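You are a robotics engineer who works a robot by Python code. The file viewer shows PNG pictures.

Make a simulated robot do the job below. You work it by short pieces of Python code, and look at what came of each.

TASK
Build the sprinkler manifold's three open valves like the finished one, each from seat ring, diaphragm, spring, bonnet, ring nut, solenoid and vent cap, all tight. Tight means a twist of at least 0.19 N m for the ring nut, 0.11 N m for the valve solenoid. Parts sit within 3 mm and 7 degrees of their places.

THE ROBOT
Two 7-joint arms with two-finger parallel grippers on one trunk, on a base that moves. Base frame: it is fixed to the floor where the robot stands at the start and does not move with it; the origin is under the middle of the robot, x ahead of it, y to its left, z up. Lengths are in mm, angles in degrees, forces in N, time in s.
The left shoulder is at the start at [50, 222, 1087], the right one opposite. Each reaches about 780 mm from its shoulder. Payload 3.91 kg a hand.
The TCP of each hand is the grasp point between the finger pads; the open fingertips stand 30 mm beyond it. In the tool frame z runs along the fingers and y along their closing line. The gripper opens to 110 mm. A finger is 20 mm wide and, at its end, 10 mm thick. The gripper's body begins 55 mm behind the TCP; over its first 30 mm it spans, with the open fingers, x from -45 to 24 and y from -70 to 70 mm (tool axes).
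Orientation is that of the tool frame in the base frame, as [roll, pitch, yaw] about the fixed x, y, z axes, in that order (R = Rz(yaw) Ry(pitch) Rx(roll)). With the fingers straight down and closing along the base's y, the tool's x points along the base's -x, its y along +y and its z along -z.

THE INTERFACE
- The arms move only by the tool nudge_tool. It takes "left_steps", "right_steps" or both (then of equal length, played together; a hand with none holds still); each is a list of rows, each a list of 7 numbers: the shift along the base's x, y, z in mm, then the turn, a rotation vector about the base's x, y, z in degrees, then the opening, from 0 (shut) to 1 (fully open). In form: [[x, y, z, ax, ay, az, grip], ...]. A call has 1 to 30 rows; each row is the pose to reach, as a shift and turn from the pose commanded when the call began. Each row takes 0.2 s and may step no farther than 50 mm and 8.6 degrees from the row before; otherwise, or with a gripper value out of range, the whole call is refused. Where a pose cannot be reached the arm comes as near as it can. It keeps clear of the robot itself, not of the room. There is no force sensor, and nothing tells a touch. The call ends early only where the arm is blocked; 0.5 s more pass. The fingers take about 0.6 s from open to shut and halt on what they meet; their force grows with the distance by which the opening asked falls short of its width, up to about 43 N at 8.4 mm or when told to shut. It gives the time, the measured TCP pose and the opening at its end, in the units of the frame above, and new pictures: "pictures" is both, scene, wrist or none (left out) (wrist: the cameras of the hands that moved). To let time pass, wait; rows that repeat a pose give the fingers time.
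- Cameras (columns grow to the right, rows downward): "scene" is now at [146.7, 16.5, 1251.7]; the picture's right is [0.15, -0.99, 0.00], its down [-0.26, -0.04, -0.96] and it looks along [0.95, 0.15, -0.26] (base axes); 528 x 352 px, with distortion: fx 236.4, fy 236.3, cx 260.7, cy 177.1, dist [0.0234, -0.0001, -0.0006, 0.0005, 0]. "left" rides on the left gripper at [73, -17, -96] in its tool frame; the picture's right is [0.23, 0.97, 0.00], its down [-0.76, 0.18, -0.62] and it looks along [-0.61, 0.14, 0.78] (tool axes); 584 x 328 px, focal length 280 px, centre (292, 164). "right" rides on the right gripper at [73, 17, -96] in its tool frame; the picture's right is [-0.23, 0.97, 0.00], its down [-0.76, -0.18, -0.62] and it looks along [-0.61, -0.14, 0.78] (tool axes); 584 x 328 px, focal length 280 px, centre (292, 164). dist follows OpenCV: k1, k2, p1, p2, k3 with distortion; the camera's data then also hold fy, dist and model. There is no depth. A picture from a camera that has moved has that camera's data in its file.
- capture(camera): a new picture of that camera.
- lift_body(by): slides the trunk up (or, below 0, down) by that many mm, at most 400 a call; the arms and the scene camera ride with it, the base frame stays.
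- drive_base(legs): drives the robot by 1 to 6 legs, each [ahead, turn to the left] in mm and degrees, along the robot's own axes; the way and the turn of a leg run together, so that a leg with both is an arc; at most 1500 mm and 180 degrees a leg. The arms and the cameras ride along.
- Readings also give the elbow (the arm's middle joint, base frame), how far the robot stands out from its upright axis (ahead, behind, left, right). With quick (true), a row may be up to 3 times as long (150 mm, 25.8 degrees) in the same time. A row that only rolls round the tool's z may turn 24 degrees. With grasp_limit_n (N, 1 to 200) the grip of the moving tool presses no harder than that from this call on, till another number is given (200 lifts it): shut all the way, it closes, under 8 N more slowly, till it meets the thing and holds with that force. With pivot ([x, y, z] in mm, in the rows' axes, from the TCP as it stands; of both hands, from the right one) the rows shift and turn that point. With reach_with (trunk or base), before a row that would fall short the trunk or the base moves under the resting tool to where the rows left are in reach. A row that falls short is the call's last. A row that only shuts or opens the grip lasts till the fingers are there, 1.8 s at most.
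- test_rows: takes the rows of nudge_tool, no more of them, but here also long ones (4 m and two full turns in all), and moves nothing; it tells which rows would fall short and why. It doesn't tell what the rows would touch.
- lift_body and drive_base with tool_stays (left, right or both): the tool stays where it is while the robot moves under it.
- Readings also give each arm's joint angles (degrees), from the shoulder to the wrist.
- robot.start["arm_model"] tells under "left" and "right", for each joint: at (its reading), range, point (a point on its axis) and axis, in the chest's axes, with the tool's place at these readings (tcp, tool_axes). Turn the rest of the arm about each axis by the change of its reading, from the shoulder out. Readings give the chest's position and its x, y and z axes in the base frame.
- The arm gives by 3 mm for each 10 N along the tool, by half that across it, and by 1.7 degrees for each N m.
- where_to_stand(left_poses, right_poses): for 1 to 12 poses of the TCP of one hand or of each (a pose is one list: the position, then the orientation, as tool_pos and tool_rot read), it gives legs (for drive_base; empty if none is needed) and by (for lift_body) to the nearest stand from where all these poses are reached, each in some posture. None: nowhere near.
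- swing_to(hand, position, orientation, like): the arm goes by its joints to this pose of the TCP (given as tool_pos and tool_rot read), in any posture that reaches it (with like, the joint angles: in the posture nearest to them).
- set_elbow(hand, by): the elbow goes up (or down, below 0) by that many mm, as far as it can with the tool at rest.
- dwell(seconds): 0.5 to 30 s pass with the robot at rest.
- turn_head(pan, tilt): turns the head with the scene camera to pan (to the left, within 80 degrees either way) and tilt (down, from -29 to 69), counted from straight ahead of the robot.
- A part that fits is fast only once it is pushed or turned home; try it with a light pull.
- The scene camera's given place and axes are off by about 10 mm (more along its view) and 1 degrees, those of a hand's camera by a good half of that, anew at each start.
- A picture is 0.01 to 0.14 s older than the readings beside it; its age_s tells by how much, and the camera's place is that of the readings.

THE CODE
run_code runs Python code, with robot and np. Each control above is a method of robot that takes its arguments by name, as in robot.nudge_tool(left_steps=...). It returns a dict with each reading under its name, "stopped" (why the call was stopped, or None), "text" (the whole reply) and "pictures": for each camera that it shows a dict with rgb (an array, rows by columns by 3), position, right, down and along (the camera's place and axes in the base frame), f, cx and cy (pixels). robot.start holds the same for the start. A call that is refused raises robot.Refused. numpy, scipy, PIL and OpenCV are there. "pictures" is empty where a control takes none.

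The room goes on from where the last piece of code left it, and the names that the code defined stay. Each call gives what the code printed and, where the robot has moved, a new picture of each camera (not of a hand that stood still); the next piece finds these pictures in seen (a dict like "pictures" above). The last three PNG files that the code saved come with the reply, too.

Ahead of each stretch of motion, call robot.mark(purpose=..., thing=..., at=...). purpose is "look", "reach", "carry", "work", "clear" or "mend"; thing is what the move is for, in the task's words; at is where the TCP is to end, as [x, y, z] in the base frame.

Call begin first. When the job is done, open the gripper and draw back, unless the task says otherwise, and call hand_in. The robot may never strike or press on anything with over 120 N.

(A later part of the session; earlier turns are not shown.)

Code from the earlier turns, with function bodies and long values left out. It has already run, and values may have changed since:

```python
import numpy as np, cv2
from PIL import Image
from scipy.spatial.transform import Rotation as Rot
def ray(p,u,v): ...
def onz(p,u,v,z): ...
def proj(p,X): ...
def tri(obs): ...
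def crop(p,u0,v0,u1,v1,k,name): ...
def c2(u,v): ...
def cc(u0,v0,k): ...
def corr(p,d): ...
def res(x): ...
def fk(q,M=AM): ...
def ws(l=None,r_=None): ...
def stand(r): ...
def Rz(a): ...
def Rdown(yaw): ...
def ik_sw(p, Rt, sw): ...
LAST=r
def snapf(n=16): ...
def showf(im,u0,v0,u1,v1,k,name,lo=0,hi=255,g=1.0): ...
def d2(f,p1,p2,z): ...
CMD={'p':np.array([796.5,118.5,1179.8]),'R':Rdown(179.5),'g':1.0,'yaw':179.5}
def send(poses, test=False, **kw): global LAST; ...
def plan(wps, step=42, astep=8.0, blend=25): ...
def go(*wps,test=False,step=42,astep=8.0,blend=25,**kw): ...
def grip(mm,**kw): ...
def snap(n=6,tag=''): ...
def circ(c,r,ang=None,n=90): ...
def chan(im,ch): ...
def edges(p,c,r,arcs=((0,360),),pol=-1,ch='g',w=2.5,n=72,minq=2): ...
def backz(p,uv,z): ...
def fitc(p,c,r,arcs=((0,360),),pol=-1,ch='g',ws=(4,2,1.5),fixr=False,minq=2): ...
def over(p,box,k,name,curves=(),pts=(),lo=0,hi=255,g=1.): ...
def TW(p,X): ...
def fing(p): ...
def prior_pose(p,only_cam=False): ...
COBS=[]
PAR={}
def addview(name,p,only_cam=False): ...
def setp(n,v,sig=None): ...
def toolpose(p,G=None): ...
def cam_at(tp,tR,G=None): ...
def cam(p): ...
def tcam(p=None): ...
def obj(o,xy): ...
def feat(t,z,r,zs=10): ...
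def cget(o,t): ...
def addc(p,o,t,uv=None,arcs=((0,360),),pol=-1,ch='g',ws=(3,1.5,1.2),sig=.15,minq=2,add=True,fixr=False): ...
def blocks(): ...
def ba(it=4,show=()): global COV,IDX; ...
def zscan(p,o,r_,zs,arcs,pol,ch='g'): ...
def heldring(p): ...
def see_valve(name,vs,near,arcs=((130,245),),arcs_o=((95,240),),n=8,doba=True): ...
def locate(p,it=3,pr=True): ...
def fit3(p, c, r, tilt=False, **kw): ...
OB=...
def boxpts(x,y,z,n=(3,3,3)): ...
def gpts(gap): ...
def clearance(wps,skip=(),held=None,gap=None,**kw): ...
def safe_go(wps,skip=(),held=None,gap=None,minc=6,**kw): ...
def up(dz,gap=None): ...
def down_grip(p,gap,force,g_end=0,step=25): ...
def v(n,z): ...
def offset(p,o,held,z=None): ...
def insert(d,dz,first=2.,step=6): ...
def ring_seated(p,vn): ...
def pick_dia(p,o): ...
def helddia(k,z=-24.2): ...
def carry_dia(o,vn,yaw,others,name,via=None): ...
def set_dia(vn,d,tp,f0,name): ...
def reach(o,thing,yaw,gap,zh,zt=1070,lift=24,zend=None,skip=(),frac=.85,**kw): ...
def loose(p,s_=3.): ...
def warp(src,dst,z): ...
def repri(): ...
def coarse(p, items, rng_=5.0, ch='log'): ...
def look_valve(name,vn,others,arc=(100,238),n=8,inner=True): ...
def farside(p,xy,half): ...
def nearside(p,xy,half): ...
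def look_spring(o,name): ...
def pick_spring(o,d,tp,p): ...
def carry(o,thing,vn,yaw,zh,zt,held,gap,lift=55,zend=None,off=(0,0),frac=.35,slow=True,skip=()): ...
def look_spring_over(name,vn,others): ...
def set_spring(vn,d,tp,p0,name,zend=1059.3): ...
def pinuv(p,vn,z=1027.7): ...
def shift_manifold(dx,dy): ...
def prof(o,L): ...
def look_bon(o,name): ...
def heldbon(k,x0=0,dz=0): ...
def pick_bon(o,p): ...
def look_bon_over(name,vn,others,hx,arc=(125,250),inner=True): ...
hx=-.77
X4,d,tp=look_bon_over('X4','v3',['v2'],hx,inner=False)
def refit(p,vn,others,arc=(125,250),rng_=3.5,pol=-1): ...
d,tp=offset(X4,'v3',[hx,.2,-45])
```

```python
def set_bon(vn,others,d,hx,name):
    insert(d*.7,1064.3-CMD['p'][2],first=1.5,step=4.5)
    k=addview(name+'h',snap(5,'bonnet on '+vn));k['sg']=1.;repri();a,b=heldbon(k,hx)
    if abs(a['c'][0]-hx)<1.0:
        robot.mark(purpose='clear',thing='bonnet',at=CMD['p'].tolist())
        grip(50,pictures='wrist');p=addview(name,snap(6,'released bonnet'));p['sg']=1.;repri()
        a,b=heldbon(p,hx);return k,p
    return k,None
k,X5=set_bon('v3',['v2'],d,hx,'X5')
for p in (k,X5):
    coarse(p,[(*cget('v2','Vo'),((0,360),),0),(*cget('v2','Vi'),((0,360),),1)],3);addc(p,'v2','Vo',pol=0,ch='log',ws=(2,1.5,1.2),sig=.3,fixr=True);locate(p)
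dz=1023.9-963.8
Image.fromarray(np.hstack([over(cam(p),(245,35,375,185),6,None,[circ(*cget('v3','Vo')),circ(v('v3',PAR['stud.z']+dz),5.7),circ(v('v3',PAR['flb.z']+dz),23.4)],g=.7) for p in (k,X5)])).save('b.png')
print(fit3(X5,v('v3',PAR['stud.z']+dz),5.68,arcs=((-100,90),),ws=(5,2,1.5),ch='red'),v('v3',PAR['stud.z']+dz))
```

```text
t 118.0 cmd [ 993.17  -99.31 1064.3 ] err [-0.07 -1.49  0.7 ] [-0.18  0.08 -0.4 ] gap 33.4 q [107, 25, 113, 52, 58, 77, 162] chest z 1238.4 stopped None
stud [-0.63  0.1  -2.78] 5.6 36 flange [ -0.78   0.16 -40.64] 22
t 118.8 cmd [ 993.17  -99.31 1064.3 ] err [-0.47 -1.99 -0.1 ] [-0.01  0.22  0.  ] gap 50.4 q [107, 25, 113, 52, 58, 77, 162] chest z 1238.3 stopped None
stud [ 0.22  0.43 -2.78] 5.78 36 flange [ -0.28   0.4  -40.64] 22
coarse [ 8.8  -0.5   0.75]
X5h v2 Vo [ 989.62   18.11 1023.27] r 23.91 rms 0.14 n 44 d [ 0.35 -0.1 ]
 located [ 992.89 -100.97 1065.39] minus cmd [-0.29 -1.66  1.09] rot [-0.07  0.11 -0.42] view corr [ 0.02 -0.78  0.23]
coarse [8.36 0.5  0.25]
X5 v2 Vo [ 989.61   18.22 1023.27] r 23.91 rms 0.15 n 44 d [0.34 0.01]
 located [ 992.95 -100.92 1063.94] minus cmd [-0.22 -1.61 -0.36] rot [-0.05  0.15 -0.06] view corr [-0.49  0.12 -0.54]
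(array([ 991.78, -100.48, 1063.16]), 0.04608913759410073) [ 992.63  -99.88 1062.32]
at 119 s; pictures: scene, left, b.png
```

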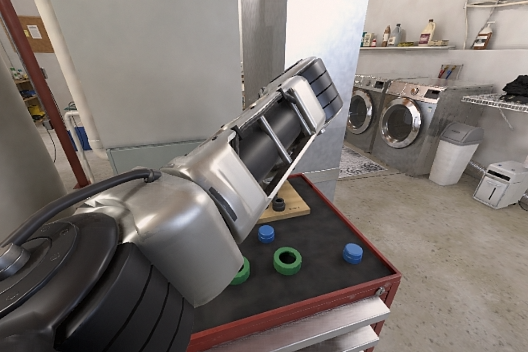

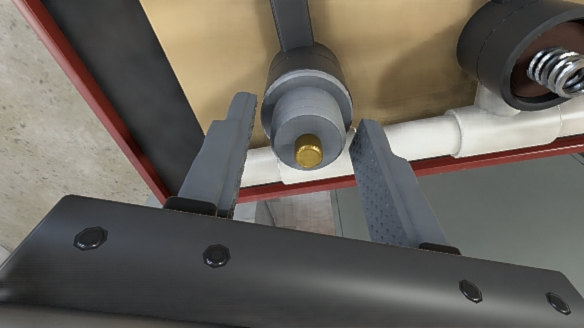

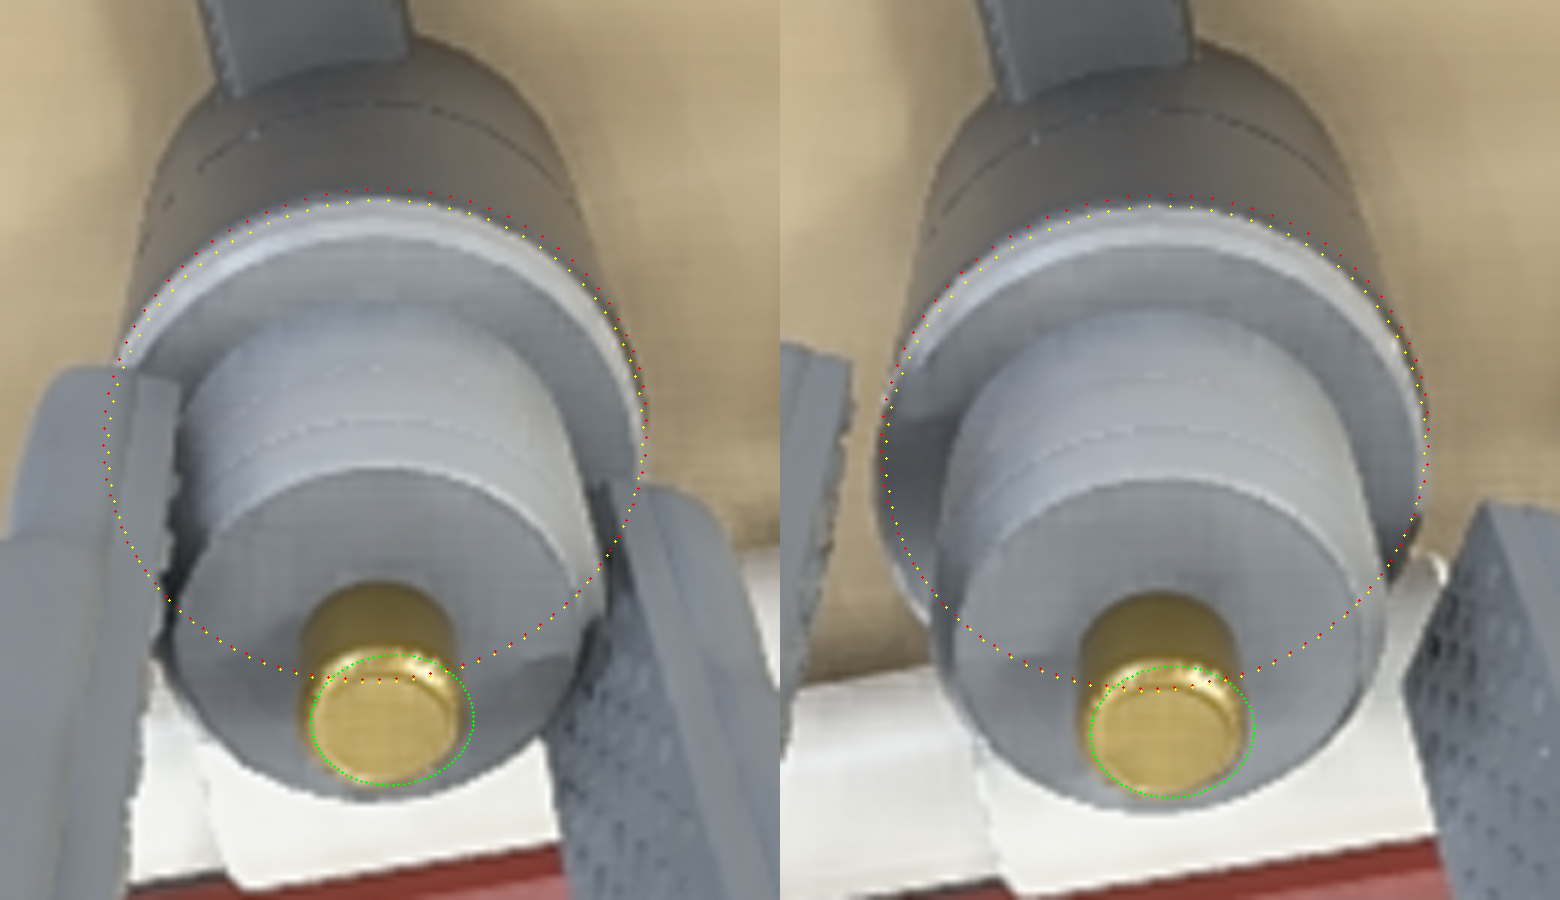

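```python
OB['v3'][3]=1064
bm=v('bonM',0)
wps=[up(45),(np.array([790,100,1100.]),176,50),(bm+[16,0,1075],180,50),(bm+[11,0,1040],180,50)]
print(go(*wps,test=True));print(go(*wps,(bm+[2,0,1005],180,44),test=True,step=48))
clearance(wps,('v3','bonM'))
```

```text
every row is in reach
every row is in reach
clearance [(42.6, 'v2'), (45.0, 'nutM'), (51.6, 'n3'), (54.4, 'nutL')]
at 119 s; pictures: scene
```

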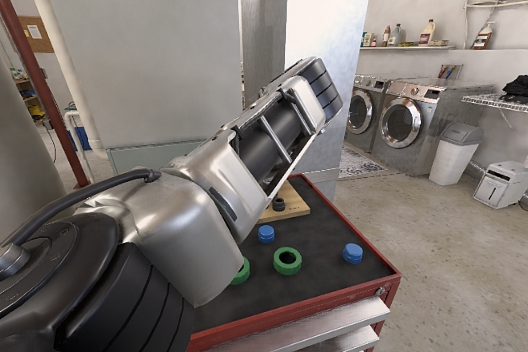

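```python
robot.mark(purpose='reach',thing='bonnet',at=(bm+[2,0,1005]).tolist())
r=safe_go(wps,skip=('v3','bonM'))
X6=look_bon('bonM','X6');d,tp=offset(X6,'bonM',[0,.2,-25])
```

```text
clearance [(42.6, 'v2'), (45.0, 'nutM'), (51.6, 'n3'), (54.4, 'nutL')]
t 121.7 cmd [ 739.74  149.24 1040.  ] err [-1.74 -0.84 -0.2 ] [-0.1  0.3 -0.1] gap 50.4 q [134, 11, 103, 143, 75, 44, 113] chest z 1236.1 stopped None
X6 bonM stud [ 728.98  148.77 1002.22] r 5.73 rms 0.05 n 36 d [ 0.24 -0.47]
X6 bonM flb [728.77 149.29 964.36] r 23.44 rms 0.14 n 27 d [0.03 0.04]
X6 bonM dome [728.13 149.02 993.  ] r 16.20 rms 0.22 n 20 d [-0.61 -0.22]
 located [ 737.5   148.56 1038.99] minus cmd [-2.24 -0.69 -1.01] rot [-0.17  0.32 -0.17] view corr [-0.3   0.43 -0.11]
tool [ 737.5   148.56 1038.99] minus cmd [-2.24 -0.69 -1.01] held at [ 737.36  148.68 1013.99] to go [-8.62  0.56] tilt [-0.17  0.32 -0.17]
at 122 s; pictures: scene, left, a.png
```

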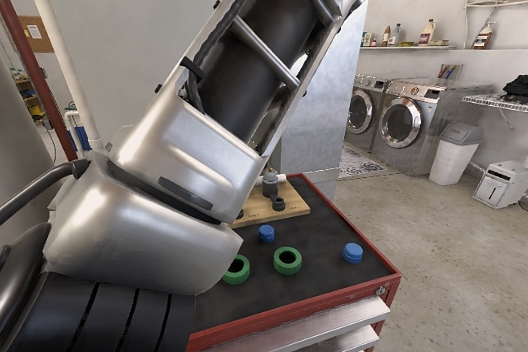

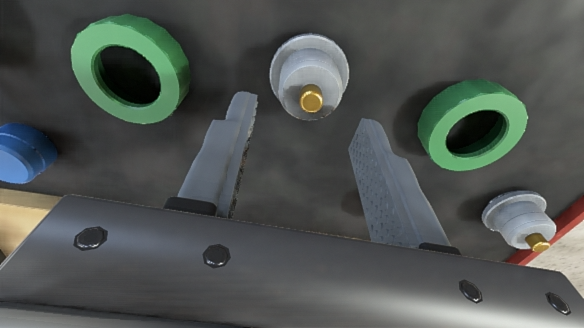

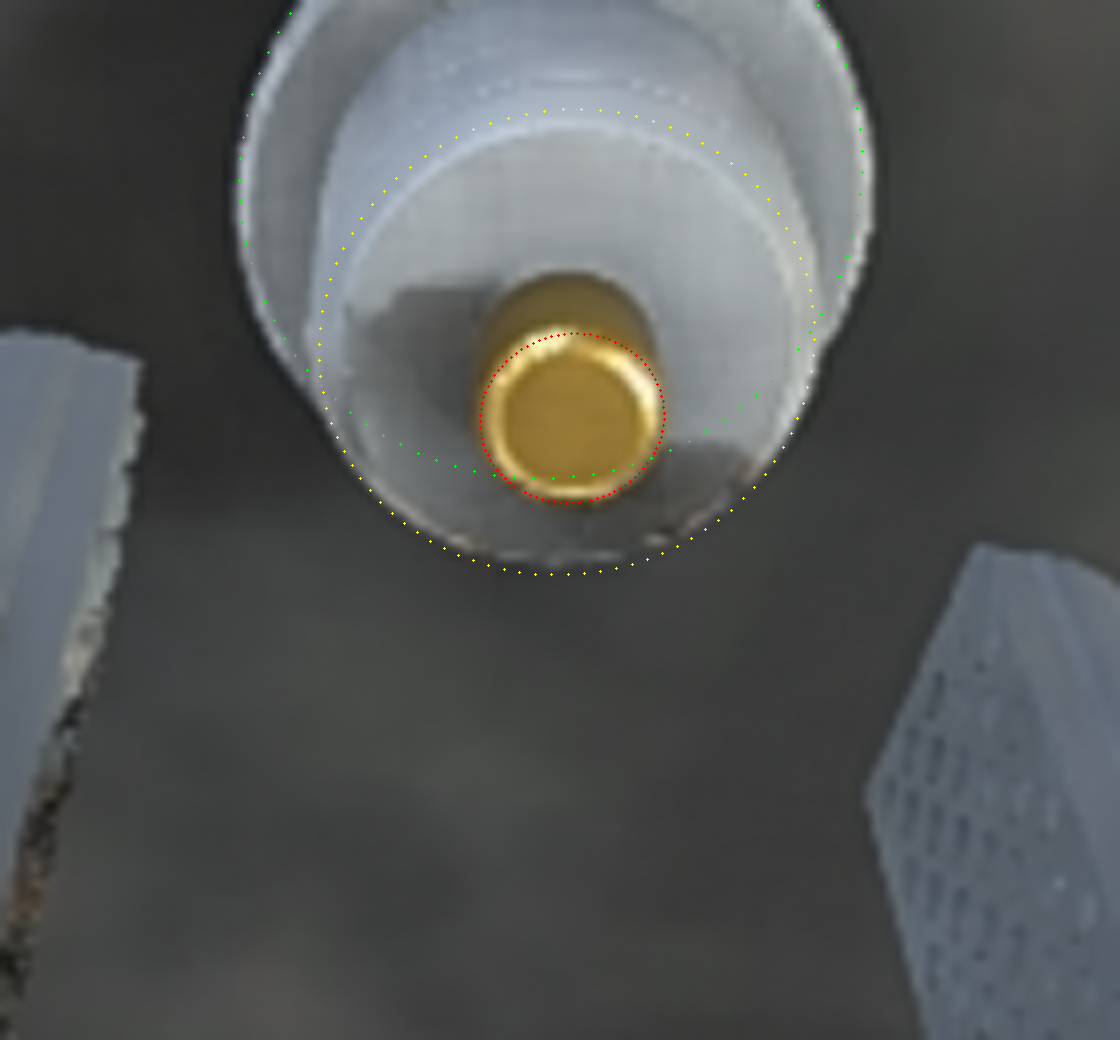

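```python
down_grip(bm+[3.2,.4,1005],44,20)
X7=snap(8,'bonM gripped');a,b=heldbon(X7,-2)
over(tcam(X7),(240,50,380,190),6,'a.png',[circ(a['c'],a['r']),circ(b['c'],b['r'])],g=.8)
hx=(a['c'][0]+b['c'][0])/2
assert 31<LAST['left_finger_gap']<36 and abs(a['c'][0]-b['c'][0])<1 and abs(hx)<5
def carry(o,thing,vn,yaw,zh,zt,held,gap,lift=55,zend=None,off=(0,0),frac=.35,skip=(),lean=(0,0)):
    OB.pop(o,None)
    robot.mark(purpose='carry',thing=thing,at=v(vn,zend or zh).tolist())
    of=Rz(yaw-180)@np.array([off[0],off[1],0.])
    p0=CMD['p'];t=v(vn,zt)-of;m=p0+(t-p0)*frac;m[2]=zt-4
    wps=[(p0+[lean[0],lean[1],lift],CMD['yaw'],0),(m,CMD['yaw']+(yaw-CMD['yaw'])*.4,0),(t,yaw,0),(v(vn,zh+3)-of,yaw,0)]
    assert clearance(wps,(vn,)+tuple(skip),held,gap)>=6
    t_=go(*wps,test=True);assert t_.startswith('every row'),t_
    ps,yw=plan(wps);ps+=[(v(vn,zh+1)-of,Rdown(yaw),0),(v(vn,zh)-of,Rdown(yaw),0)]
    r=send(ps,pictures='wrist');CMD['yaw']=yw;return r
def newview(name,n=8,sg=1.):
    p=addview(name,snap(n,name));p['sg']=sg;repri();return p
carry('bonM','bonnet','v2',168,1092,1114,(24,48),34,lift=60,zend=1065,off=(hx,.2),lean=(22,0))
X8=newview('X8');refit(X8,'v2',['v1']);heldbon(X8,hx);d,tp=offset(X8,'v2',[hx,.2,-45])
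over(cam(X8),(0,0,584,190),3,'b.png',[circ(*cget(o,'Vo')) for o in('v1','v2','v3')]+[circ(v('v3',1062.4),5.7)],g=.7)
```

```text
t 123.8 cmd [ 731.94  149.64 1005.  ] err [-1.34 -0.84  0.  ] [ 0.   0.4 -0.2] gap 32.9 q [134, 18, 110, 143, 86, 37, 104] chest z 1235.8 stopped None
stud [-0.86 -0.04 -2.78] 5.54 36 flange [ -0.81   0.08 -40.64] 22
clearance [(41.6, 'nutM'), (51.1, 'nutL'), (53.9, 'n2'), (61.3, 'v1')]
t 126.6 cmd [ 990.04   17.84 1092.  ] err [ 0.16  0.56 -1.7 ] [-0.  0.  0.] gap 33.0 q [118, 26, 106, 72, 56, 73, 154] chest z 1235.9 stopped None
coarse [10.82  0.    0.5 ]
X8 v1 Vo [ 986.37  136.36 1023.27] r 23.91 rms 0.20 n 62 d [ 0.43 -0.02]
X8 v2 Vo [ 989.06   18.93 1023.27] r 23.91 rms 0.21 n 14 d [-0.21  0.72]
 located [ 989.74   17.24 1091.62] minus cmd [-0.3  -0.6  -0.38] rot [ 0.01  0.07 -0.03] view corr [-0.35 -0.98  0.53]
stud [-1.1  -0.11 -2.78] 5.73 36 flange [ -0.77   0.06 -40.64] 22
tool [ 989.74   17.24 1091.62] minus cmd [-0.3  -0.6  -0.38] held at [ 988.92   17.62 1046.62] to go [0.35 0.59] tilt [ 0.01  0.07 -0.03]
at 127 s; pictures: scene, left, a.png, b.png
```

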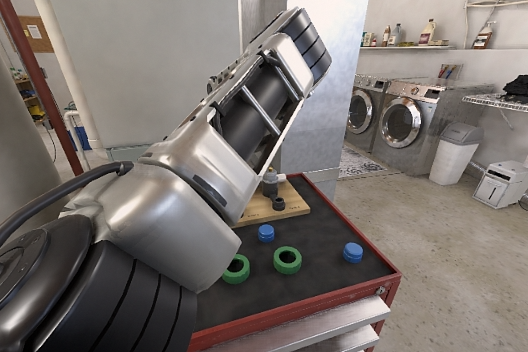

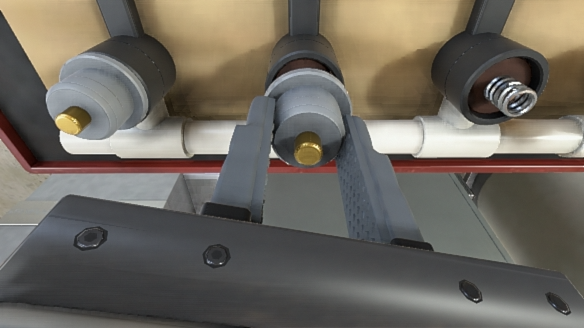

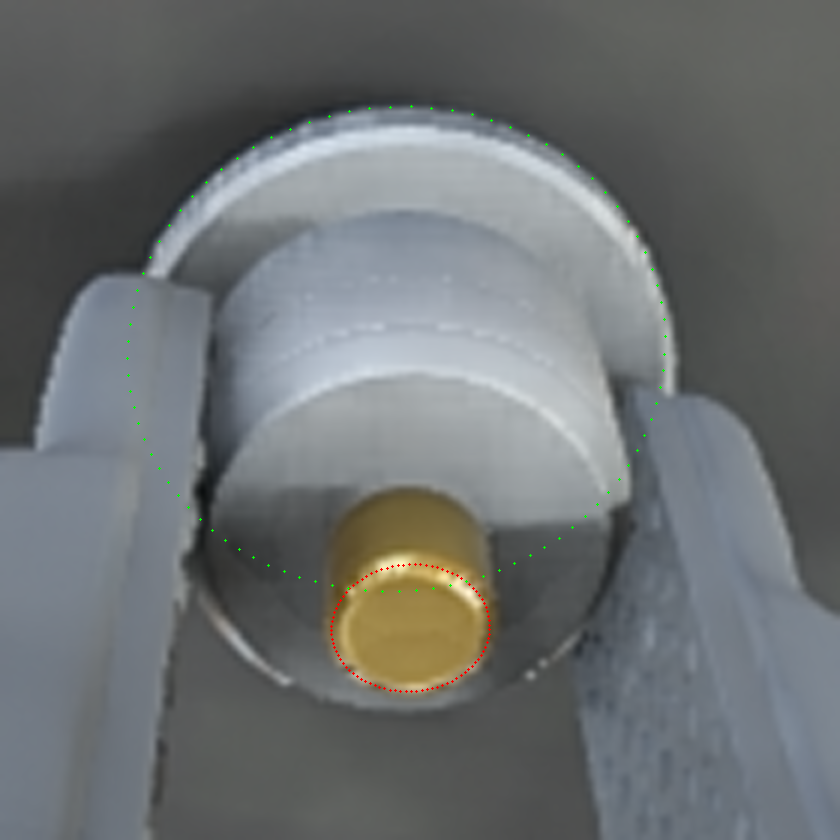

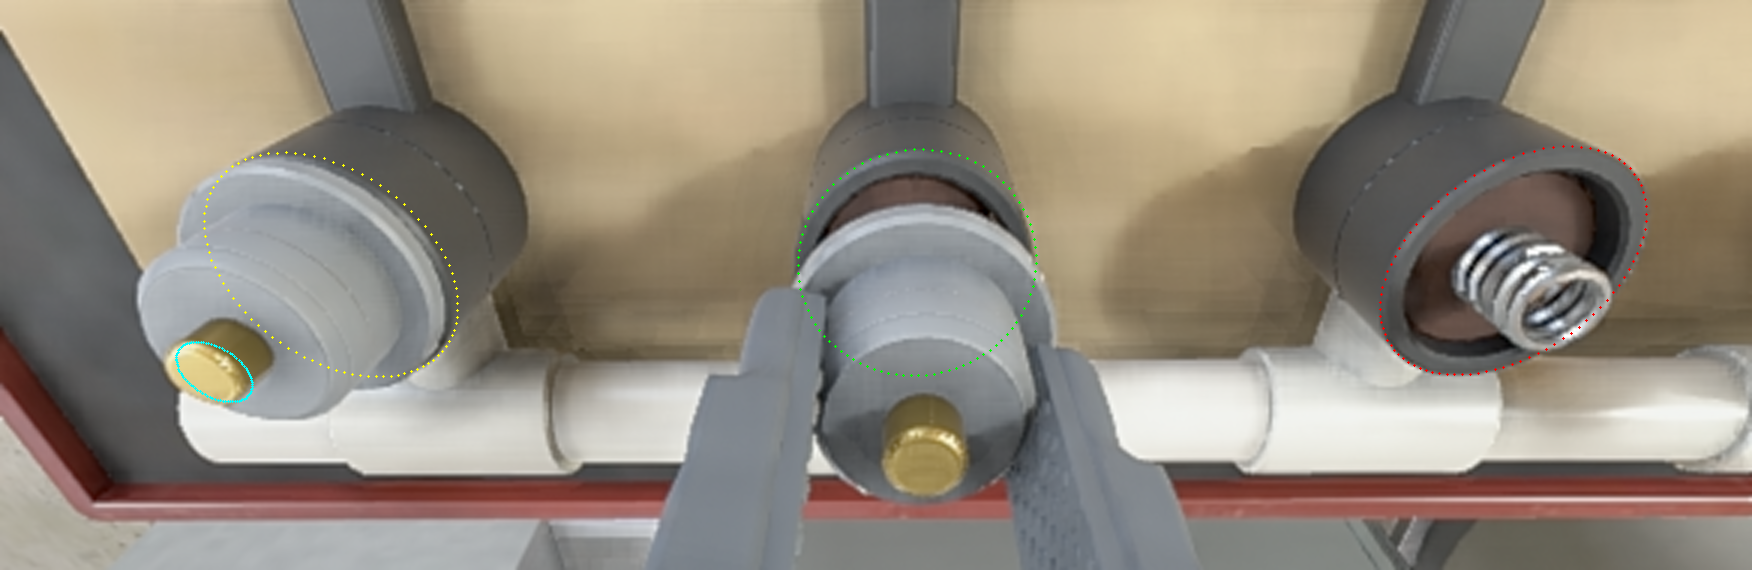

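```python
insert(d*.8,1074-CMD['p'][2],first=2,step=6)
X9=newview('X9');refit(X9,'v2',['v1']);a,b=heldbon(X9,hx);d,tp=offset(X9,'v2',[hx,.2,-45])
over(cam(X9),(240,25,380,175),6,'a.png',[circ(*cget('v2','Vo'))],g=.7)
def seated_bon(p,vn,others):
    if others:
        coarse(p,[(*cget(o,'Vo'),((0,360),),0) for o in others]+[(*cget(o,'Vi'),((0,360),),1) for o in others],3)
        for o in others: addc(p,o,'Vo',pol=0,ch='log',ws=(2,1.5,1.2),sig=.3,fixr=True)
        locate(p)
    a0=CMD['yaw']-180
    over(cam(p),(245,35,375,185),6,'b.png',[circ(*cget(vn,'Vo')),circ(v(vn,1062.8),5.7),circ(v(vn,1024.6),23.4)],g=.7)
    print('stud',fit3(p,v(vn,1062.6),5.68,arcs=((-70+a0,110+a0),),ws=(5,2,1.5),ch='red'),v(vn,1062.6));OB[vn][3]=1064
if np.linalg.norm(d)<1.6 and abs(a['c'][0]-hx)<.6 and abs(tp[2]-1074)<1.8:
    k,X10=set_bon('v2',['v1'],d,hx,'X10');seated_bon(X10,'v2',['v1'])
```

```text
t 127.8 cmd [ 990.32   18.31 1074.  ] err [-0.02 -0.81 -0.3 ] [-0.  0.  0.] gap 33.0 q [116, 27, 108, 72, 57, 71, 154] chest z 1236.0 stopped None
coarse [10.61  0.    0.25]
X9 v1 Vo [ 986.19  136.25 1023.27] r 23.91 rms 0.17 n 62 d [ 0.25 -0.14]
X9 v2 Vo [ 989.47   17.6  1023.27] r 23.91 rms 0.10 n 16 d [ 0.2  -0.61]
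 located [ 990.05   17.33 1072.27] minus cmd [-0.27 -0.99 -1.73] rot [ 0.    0.02 -0.2 ] view corr [-0.13  0.67 -0.85]
stud [-1.08 -0.11 -2.78] 5.72 36 flange [ -0.81   0.16 -40.64] 22
tool [ 990.05   17.33 1072.27] minus cmd [-0.27 -0.99 -1.73] held at [ 989.26   17.7  1027.27] to go [0.01 0.51] tilt [ 0.    0.02 -0.2 ]
t 128.7 cmd [ 990.33   18.67 1064.3 ] err [ 0.27 -1.17  1.4 ] [ 0.08 -0.12  0.  ] gap 33.0 q [115, 27, 108, 72, 57, 71, 154] chest z 1235.7 stopped None
stud [-1.02 -0.05 -2.78] 5.72 36 flange [ -0.74   0.15 -40.64] 22
t 129.5 cmd [ 990.33   18.67 1064.3 ] err [ 1.57 -1.37 -1.8 ] [ 0.1  -0.02 -0.  ] gap 50.2 q [115, 27, 109, 72, 58, 70, 154] chest z 1236.6 stopped None
stud [ 0.94  1.22 -2.78] 5.84 36 flange [  0.01   1.05 -40.64] 22
coarse [9.98 0.   0.5 ]
X10 v1 Vo [ 986.    135.99 1023.27] r 23.91 rms 0.16 n 51 d [ 0.05 -0.39]
 located [ 991.26   17.57 1062.57] minus cmd [ 0.93 -1.1  -1.73] rot [ 0.08 -0.   -0.09] view corr [ 0.14  0.2  -0.33]
stud (array([ 990.35,   18.32, 1062.5 ]), 0.053876018359356403) [ 989.27   18.21 1062.6 ]
at 130 s; pictures: scene, left, a.png, b.png
```

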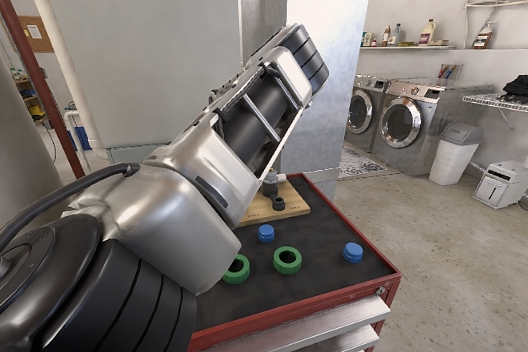

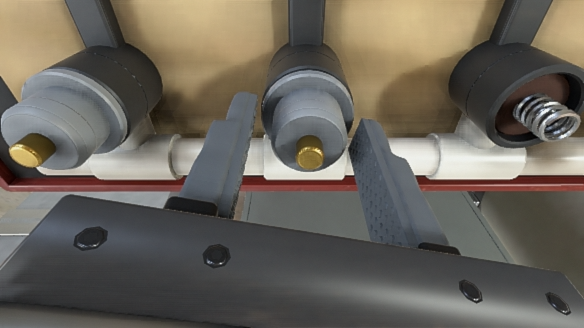

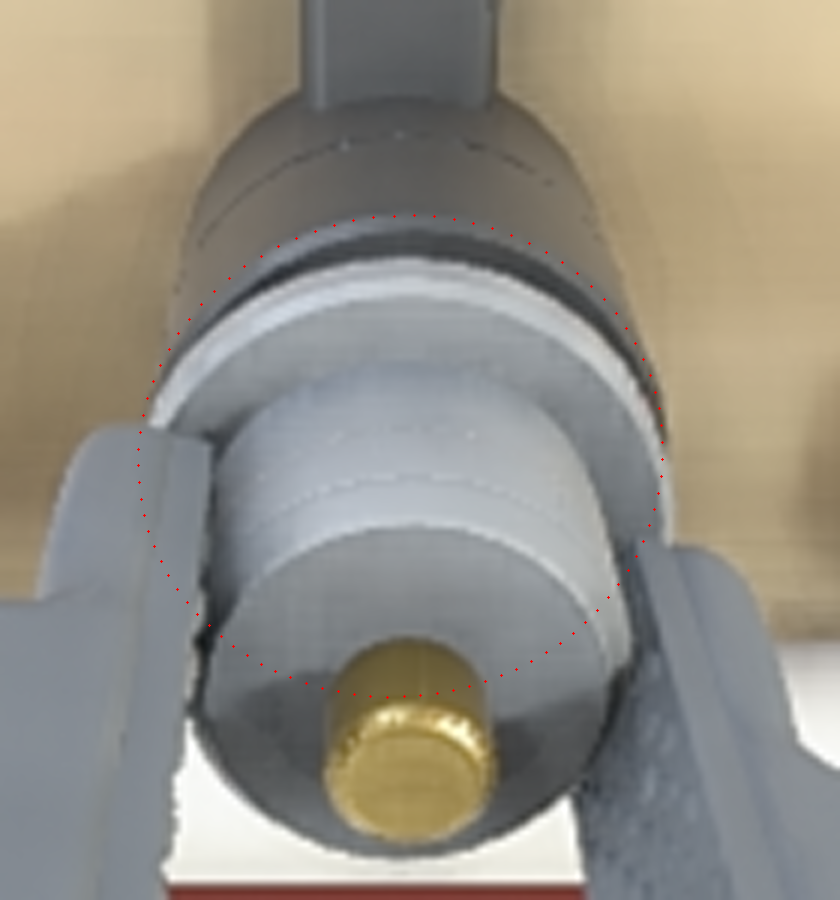

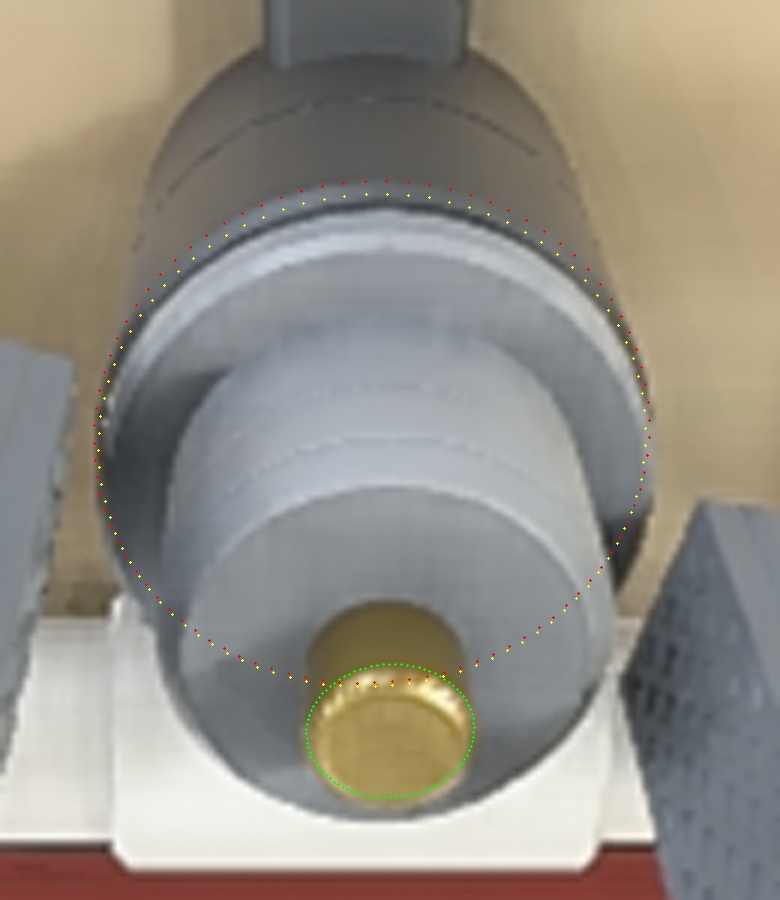

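```python
for o in ('v1','v2','v3'): OB[o][:2]=v(o,0)[:2]
OB['bonL'][:2]=v('bonL',0)[:2]
reach('bonL','bonnet',190,50,1040,zt=1092,lift=45,zend=1005,skip=('v2',),frac=.85)
X11=look_bon('bonL','X11')
X12,a,b=pick_bon('bonL',X11);hx=(a['c'][0]+b['c'][0])/2
assert 31<LAST['left_finger_gap']<36 and abs(a['c'][0]-b['c'][0])<1 and abs(hx)<4
showf(X11['f32'],0,0,584,328,3,'c.png')
```

```text
clearance [(34.5, 'v1'), (39.2, 'n0'), (51.4, 'v3'), (55.6, 'v0')]
t 132.4 cmd [ 803.81  349.97 1040.  ] err [2.19 0.33 1.5 ] [ 0.03 -0.2  -0.  ] gap 50.2 q [149, 47, 71, 115, 63, 51, 107] chest z 1237.1 stopped None
X11 bonL stud [ 804.29  350.48 1002.22] r 5.84 rms 0.05 n 36 d [0.49 0.51]
X11 bonL flb [803.66 349.86 964.36] r 23.44 rms 0.19 n 26 d [-0.15 -0.11]
X11 bonL dome [803.2  349.69 993.  ] r 16.20 rms 0.10 n 20 d [-0.61 -0.28]
 located [ 805.2   349.64 1040.03] minus cmd [ 1.39 -0.32  0.03] rot [ 0.01 -0.15 -0.09] view corr [-0.19 -0.33 -0.97]
tool [ 805.2   349.64 1040.03] minus cmd [ 1.39 -0.32  0.03] held at [ 805.23  349.85 1015.03] to go [-1.42  0.12] tilt [ 0.01 -0.15 -0.09]
t 134.2 cmd [ 803.11  350.13 1005.  ] err [ 1.59 -0.23 -2.7 ] [-0.33  0.15 -0.2 ] gap 33.4 q [151, 51, 74, 114, 66, 46, 104] chest z 1237.1 stopped None
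stud [ 1.14  0.14 -2.78] 5.72 36 flange [  0.51   0.27 -40.64] 22
at 134 s; pictures: scene, left, a.png, c.png
```

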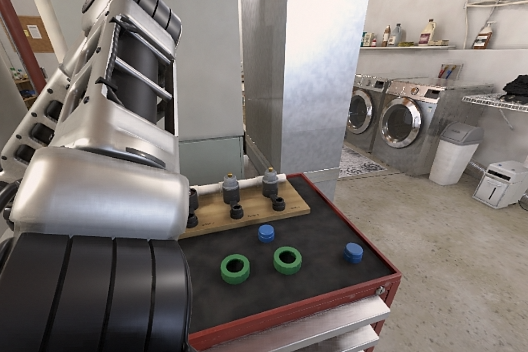

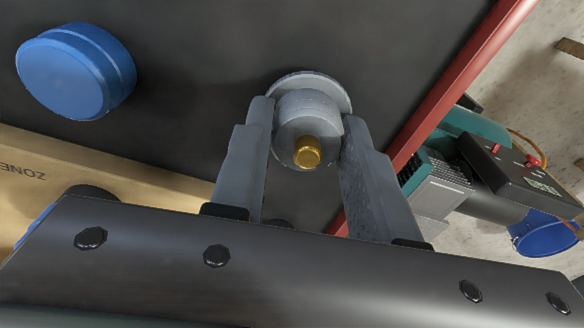

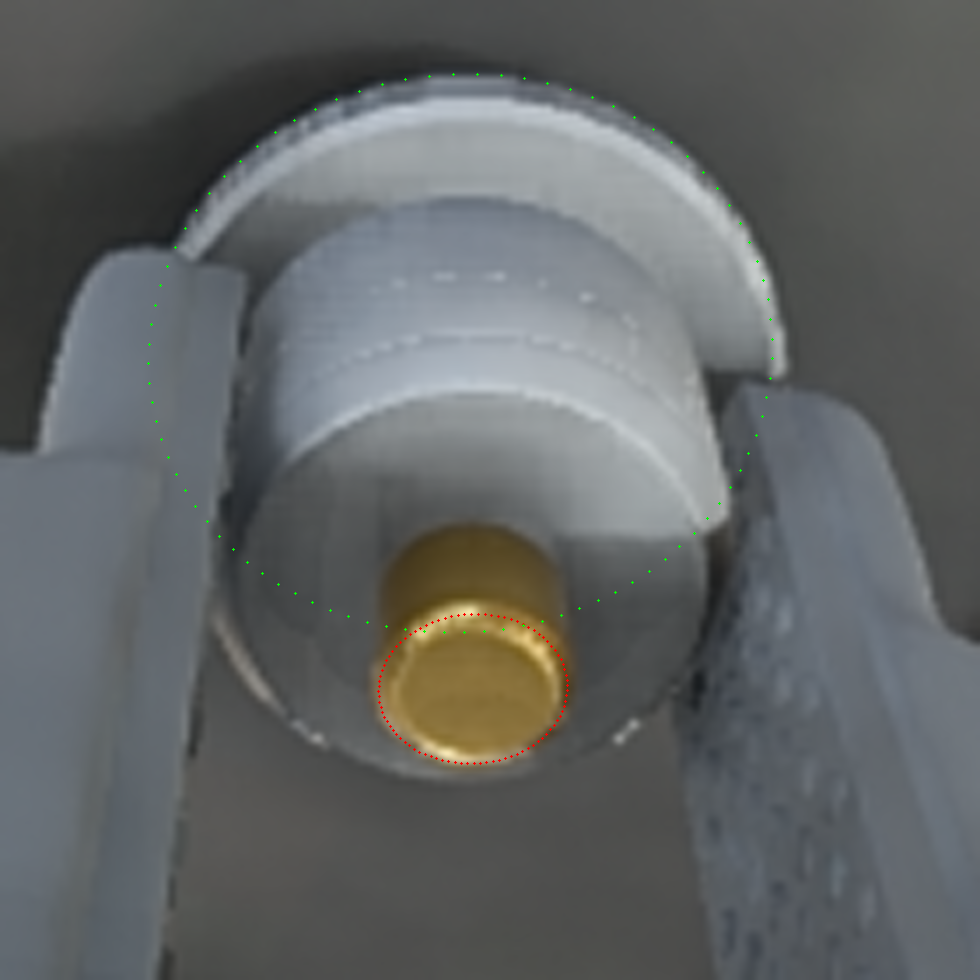

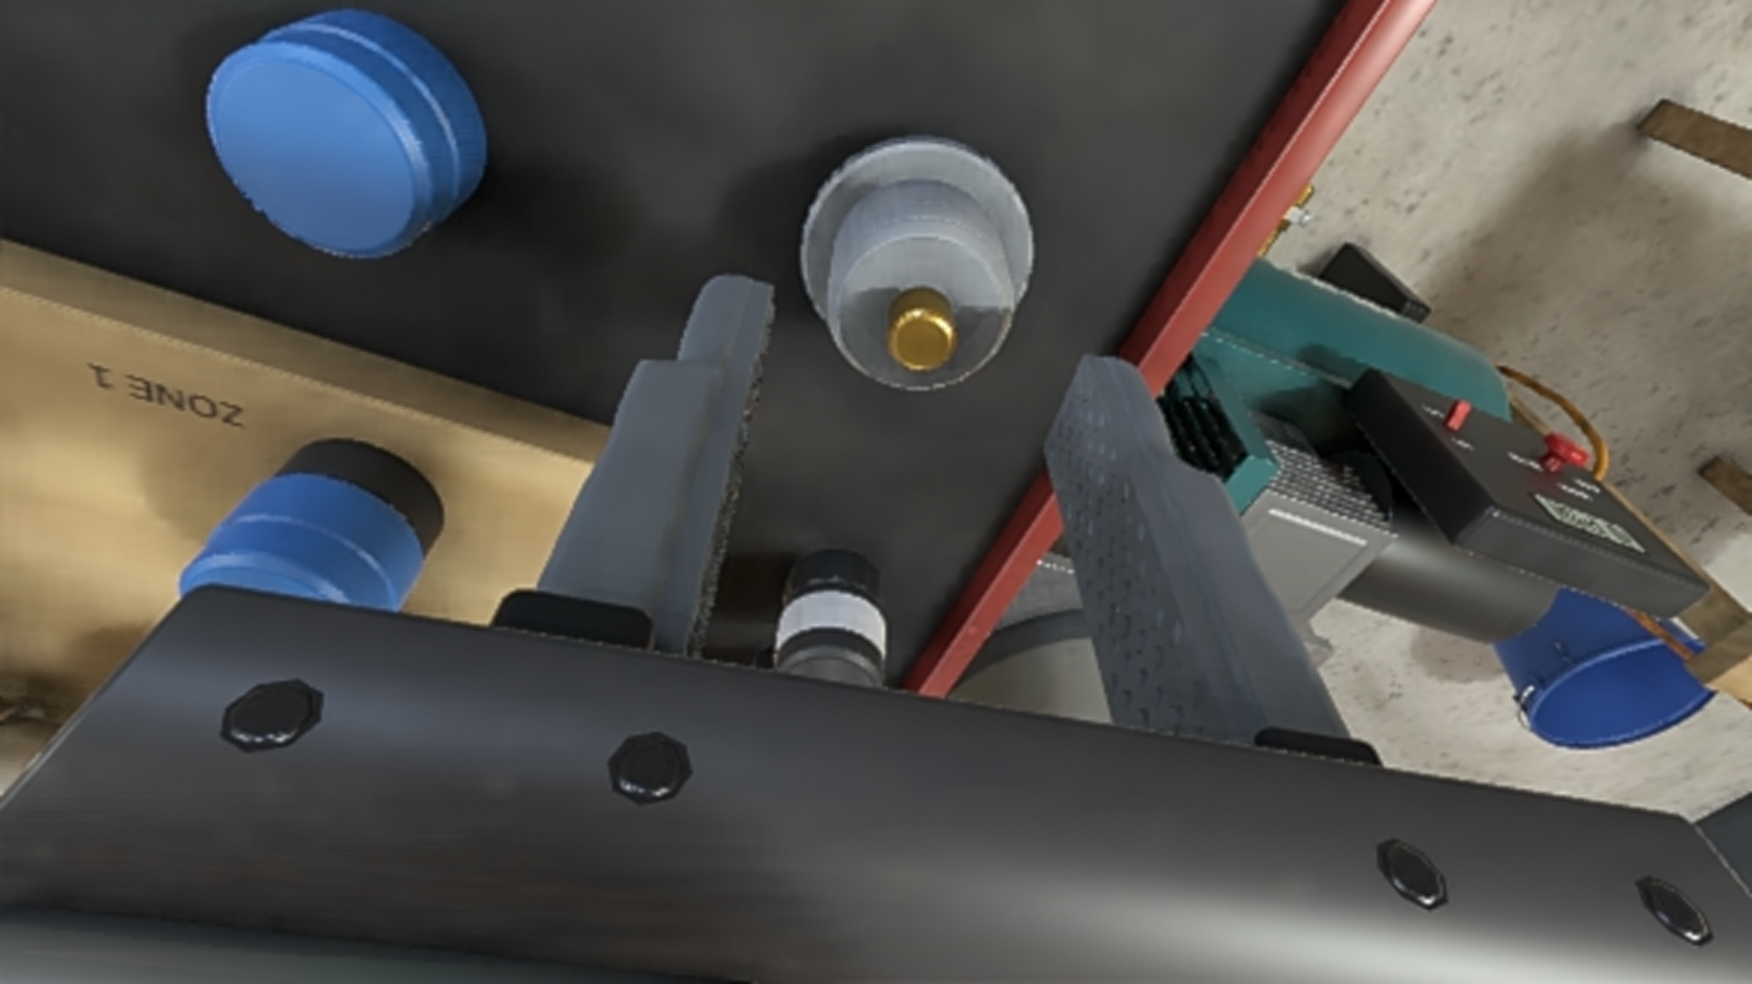

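```python
hx=-.15
carry('bonL','bonnet','v1',180,1090,1114,(24,48),34,lift=62,zend=1063,off=(hx,.2))
X13=newview('X13');a0=0
coarse(X13,[(*cget('v1','Vo'),((130,245),),-1),(*cget('v1','Vi'),((140,235),),1)],3.5)
addc(X13,'v1','Vo',pol=-1,ch='log',ws=(1.8,1.2),arcs=((125,250),),sig=.2,fixr=True,minq=1);addc(X13,'v1','Vi',pol=1,ch='log',ws=(1.8,1.2),arcs=((140,235),),sig=.4,fixr=True,add=False)
locate(X13);heldbon(X13,hx,1.7);d,tp=offset(X13,'v1',[hx,.2,-45])
over(cam(X13),(240,25,380,175),6,'a.png',[circ(*cget('v1','Vo'))],g=.7)
over(cam(X13),(0,0,190,140),7,'b.png',[circ(*cget('v2','Vo')),circ(v('v2',1062.8),5.7),circ(v('v2',1024.6),23.4)],g=.7)
```

```text
clearance [(27.7, 'v0'), (31.1, 'v0n'), (31.9, 'n0'), (51.4, 'n1')]
t 136.9 cmd [ 986.09  136.19 1090.  ] err [-0.79  0.11  1.1 ] [-0.1  0.1 -0.1] gap 33.4 q [124, 34, 98, 80, 55, 70, 150] chest z 1236.4 stopped None
coarse [ 7.54 -1.25  1.  ]
X13 v1 Vo [ 986.36  136.28 1023.27] r 23.91 rms 0.21 n 17 d [ 0.41 -0.1 ]
X13 v1 Vi [ 986.2   135.35 1023.34] r 19.50 rms 0.14 n 19 d [ 0.25 -1.04]
 located [ 986.52  135.14 1089.79] minus cmd [ 0.43 -1.04 -0.21] rot [-0.11  0.08 -0.07] view corr [ 1.11 -0.73 -1.28]
stud [-0.24 -0.18 -1.08] 5.55 36 flange [ -0.05   0.1  -38.94] 22
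tool [ 986.52  135.14 1089.79] minus cmd [ 0.43 -1.04 -0.21] held at [ 986.31  135.26 1044.79] to go [-0.36  1.12] tilt [-0.11  0.08 -0.07]
at 137 s; pictures: scene, left, a.png, b.png
```

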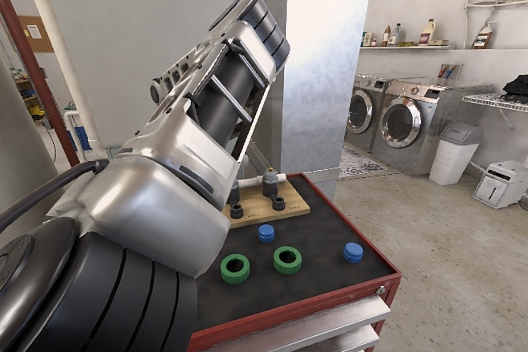

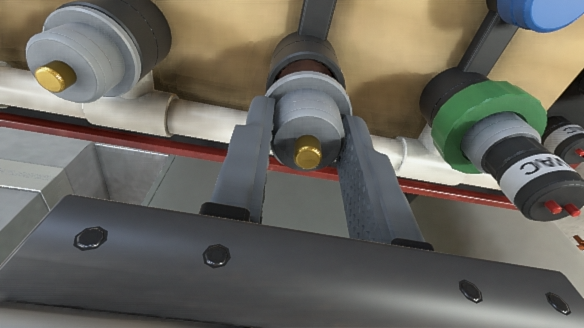

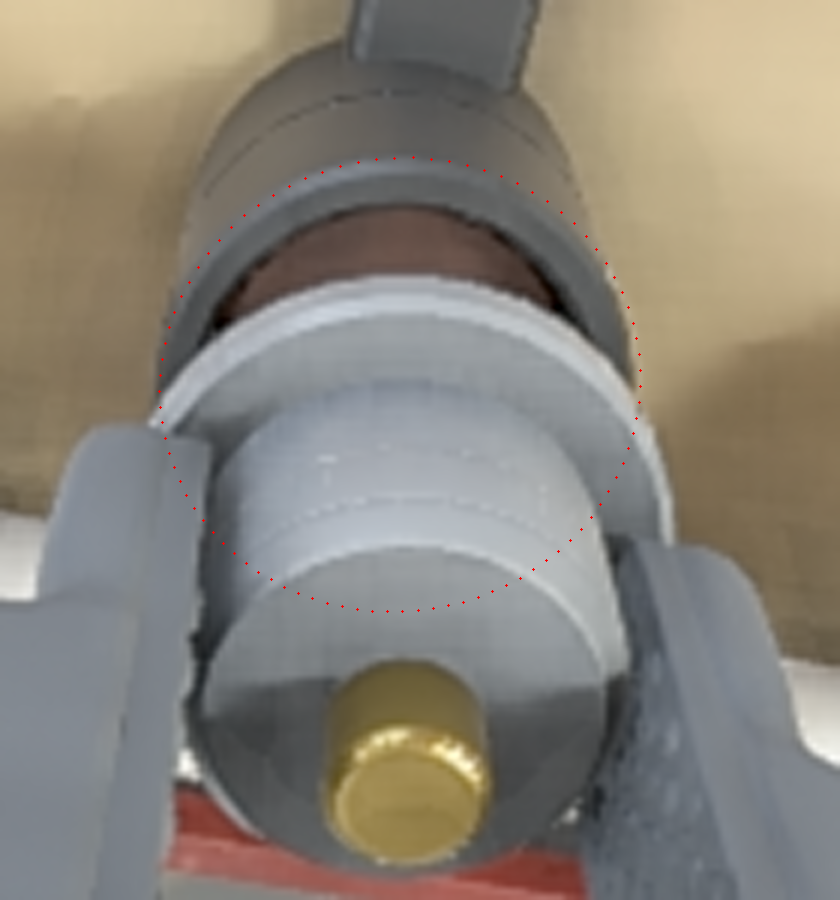

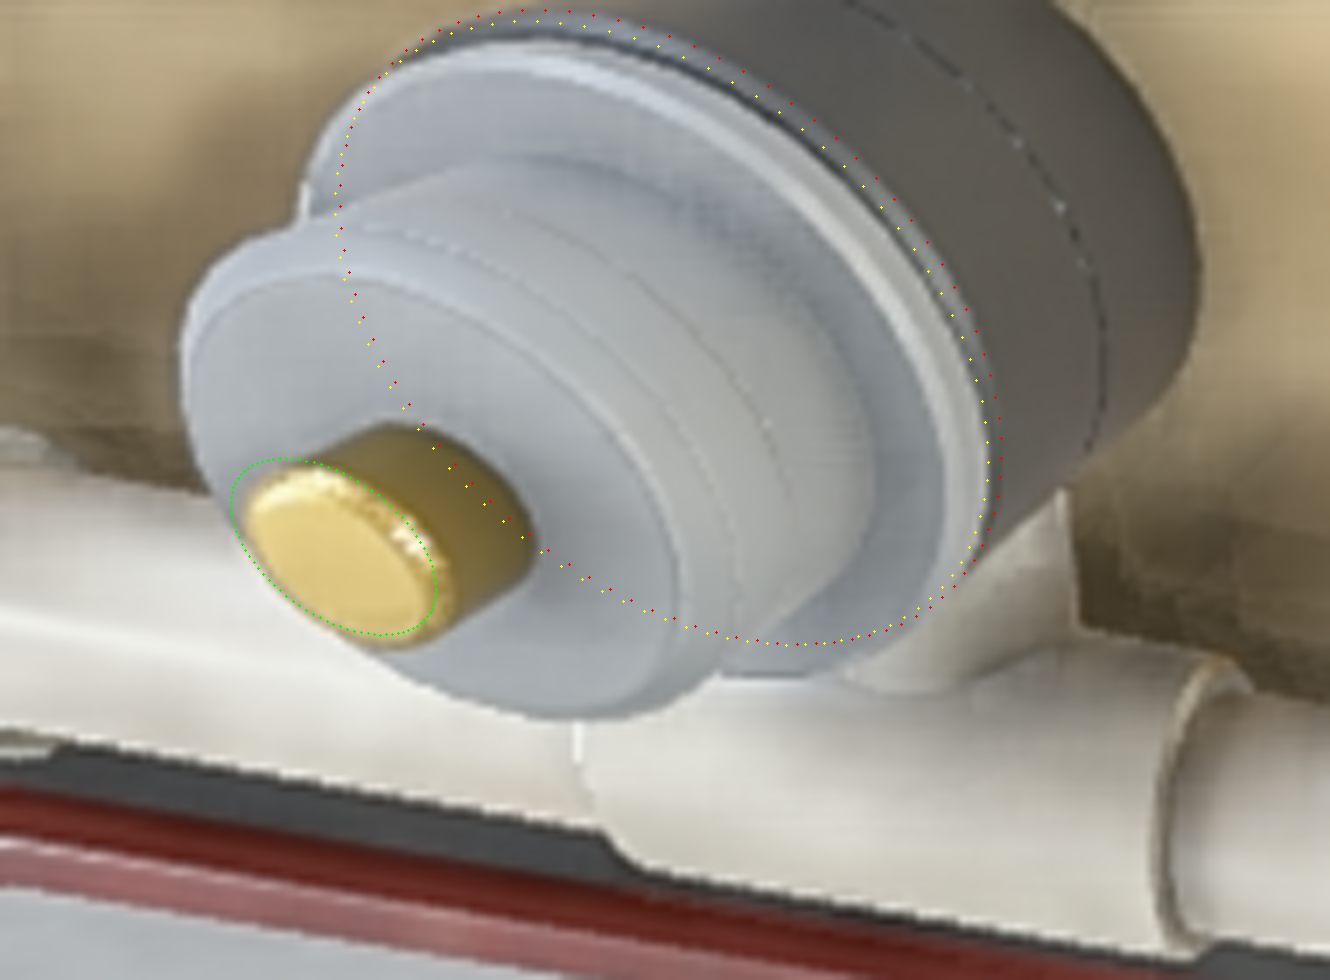

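```python
addc(X13,'v2','Vo',pol=-1,ch='log',ws=(1.5,1.2),arcs=((80,190),),sig=.3,fixr=True,minq=1)
addc(X13,'v1','Vi',pol=1,ch='log',ws=(1.8,1.2),arcs=((140,235),),sig=.3,fixr=True);locate(X13);d,tp=offset(X13,'v1',[hx,.2,-45])
insert(d*.8,1062.8-CMD['p'][2],first=2,step=5)
k=snap(5,'bonnet on v1');a,b=heldbon(k,hx,1.7)
over(k,(245,35,375,185),6,'a.png',g=.7)
if abs(a['c'][0]+.24)<.8 and abs(LAST['left_tool_pos'][2]-1063.4)<2.2:
    robot.mark(purpose='clear',thing='bonnet',at=CMD['p'].tolist())
    grip(50,pictures='wrist');X14=newview('X14',6)
    addc(X14,'v2','Vo',pol=-1,ch='log',ws=(3,1.5,1.2),arcs=((80,170),),sig=.3,fixr=True,minq=1);locate(X14)
    seated_bon(X14,'v1',[])
```

```text
X13 v2 Vo [ 989.3    18.32 1023.27] r 23.91 rms 0.04 n 20 d [0.03 0.11]
X13 v1 Vi [ 985.72  135.44 1023.34] r 19.50 rms 0.16 n 19 d [-0.22 -0.95]
 located [ 986.5   135.23 1090.34] minus cmd [ 0.41 -0.95  0.34] rot [-0.07  0.08 -0.13] view corr [ 1.09 -0.64 -0.73]
tool [ 986.5   135.23 1090.34] minus cmd [ 0.41 -0.95  0.34] held at [ 986.29  135.38 1045.34] to go [-0.34  1.01] tilt [-0.07  0.08 -0.13]
t 138.6 cmd [ 985.82  136.99 1062.8 ] err [-0.72 -1.39  2.3 ] [-0.1  0.1 -0.1] gap 33.4 q [122, 36, 101, 80, 57, 67, 149] chest z 1236.4 stopped None
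stud [-0.2  -0.14 -1.08] 5.55 36 flange [  0.07   0.13 -38.94] 22
t 139.2 cmd [ 985.82  136.99 1062.8 ] err [ 0.08 -0.19  1.9 ] [-0.2  0.1 -0.1] gap 50.3 q [122, 36, 101, 80, 57, 67, 149] chest z 1236.3 stopped None
X14 v2 Vo [ 989.63   17.8  1023.27] r 23.91 rms 0.05 n 16 d [ 0.36 -0.41]
 located [ 985.73  136.86 1063.59] minus cmd [-0.09 -0.14  0.79] rot [-0.18  0.11 -0.08] view corr [-0.23  0.24 -0.26]
stud (array([ 986.12,  136.84, 1063.01]), 0.07150061635900407) [ 985.94  136.39 1062.6 ]
at 139 s; pictures: scene, left, a.png, b.png
```

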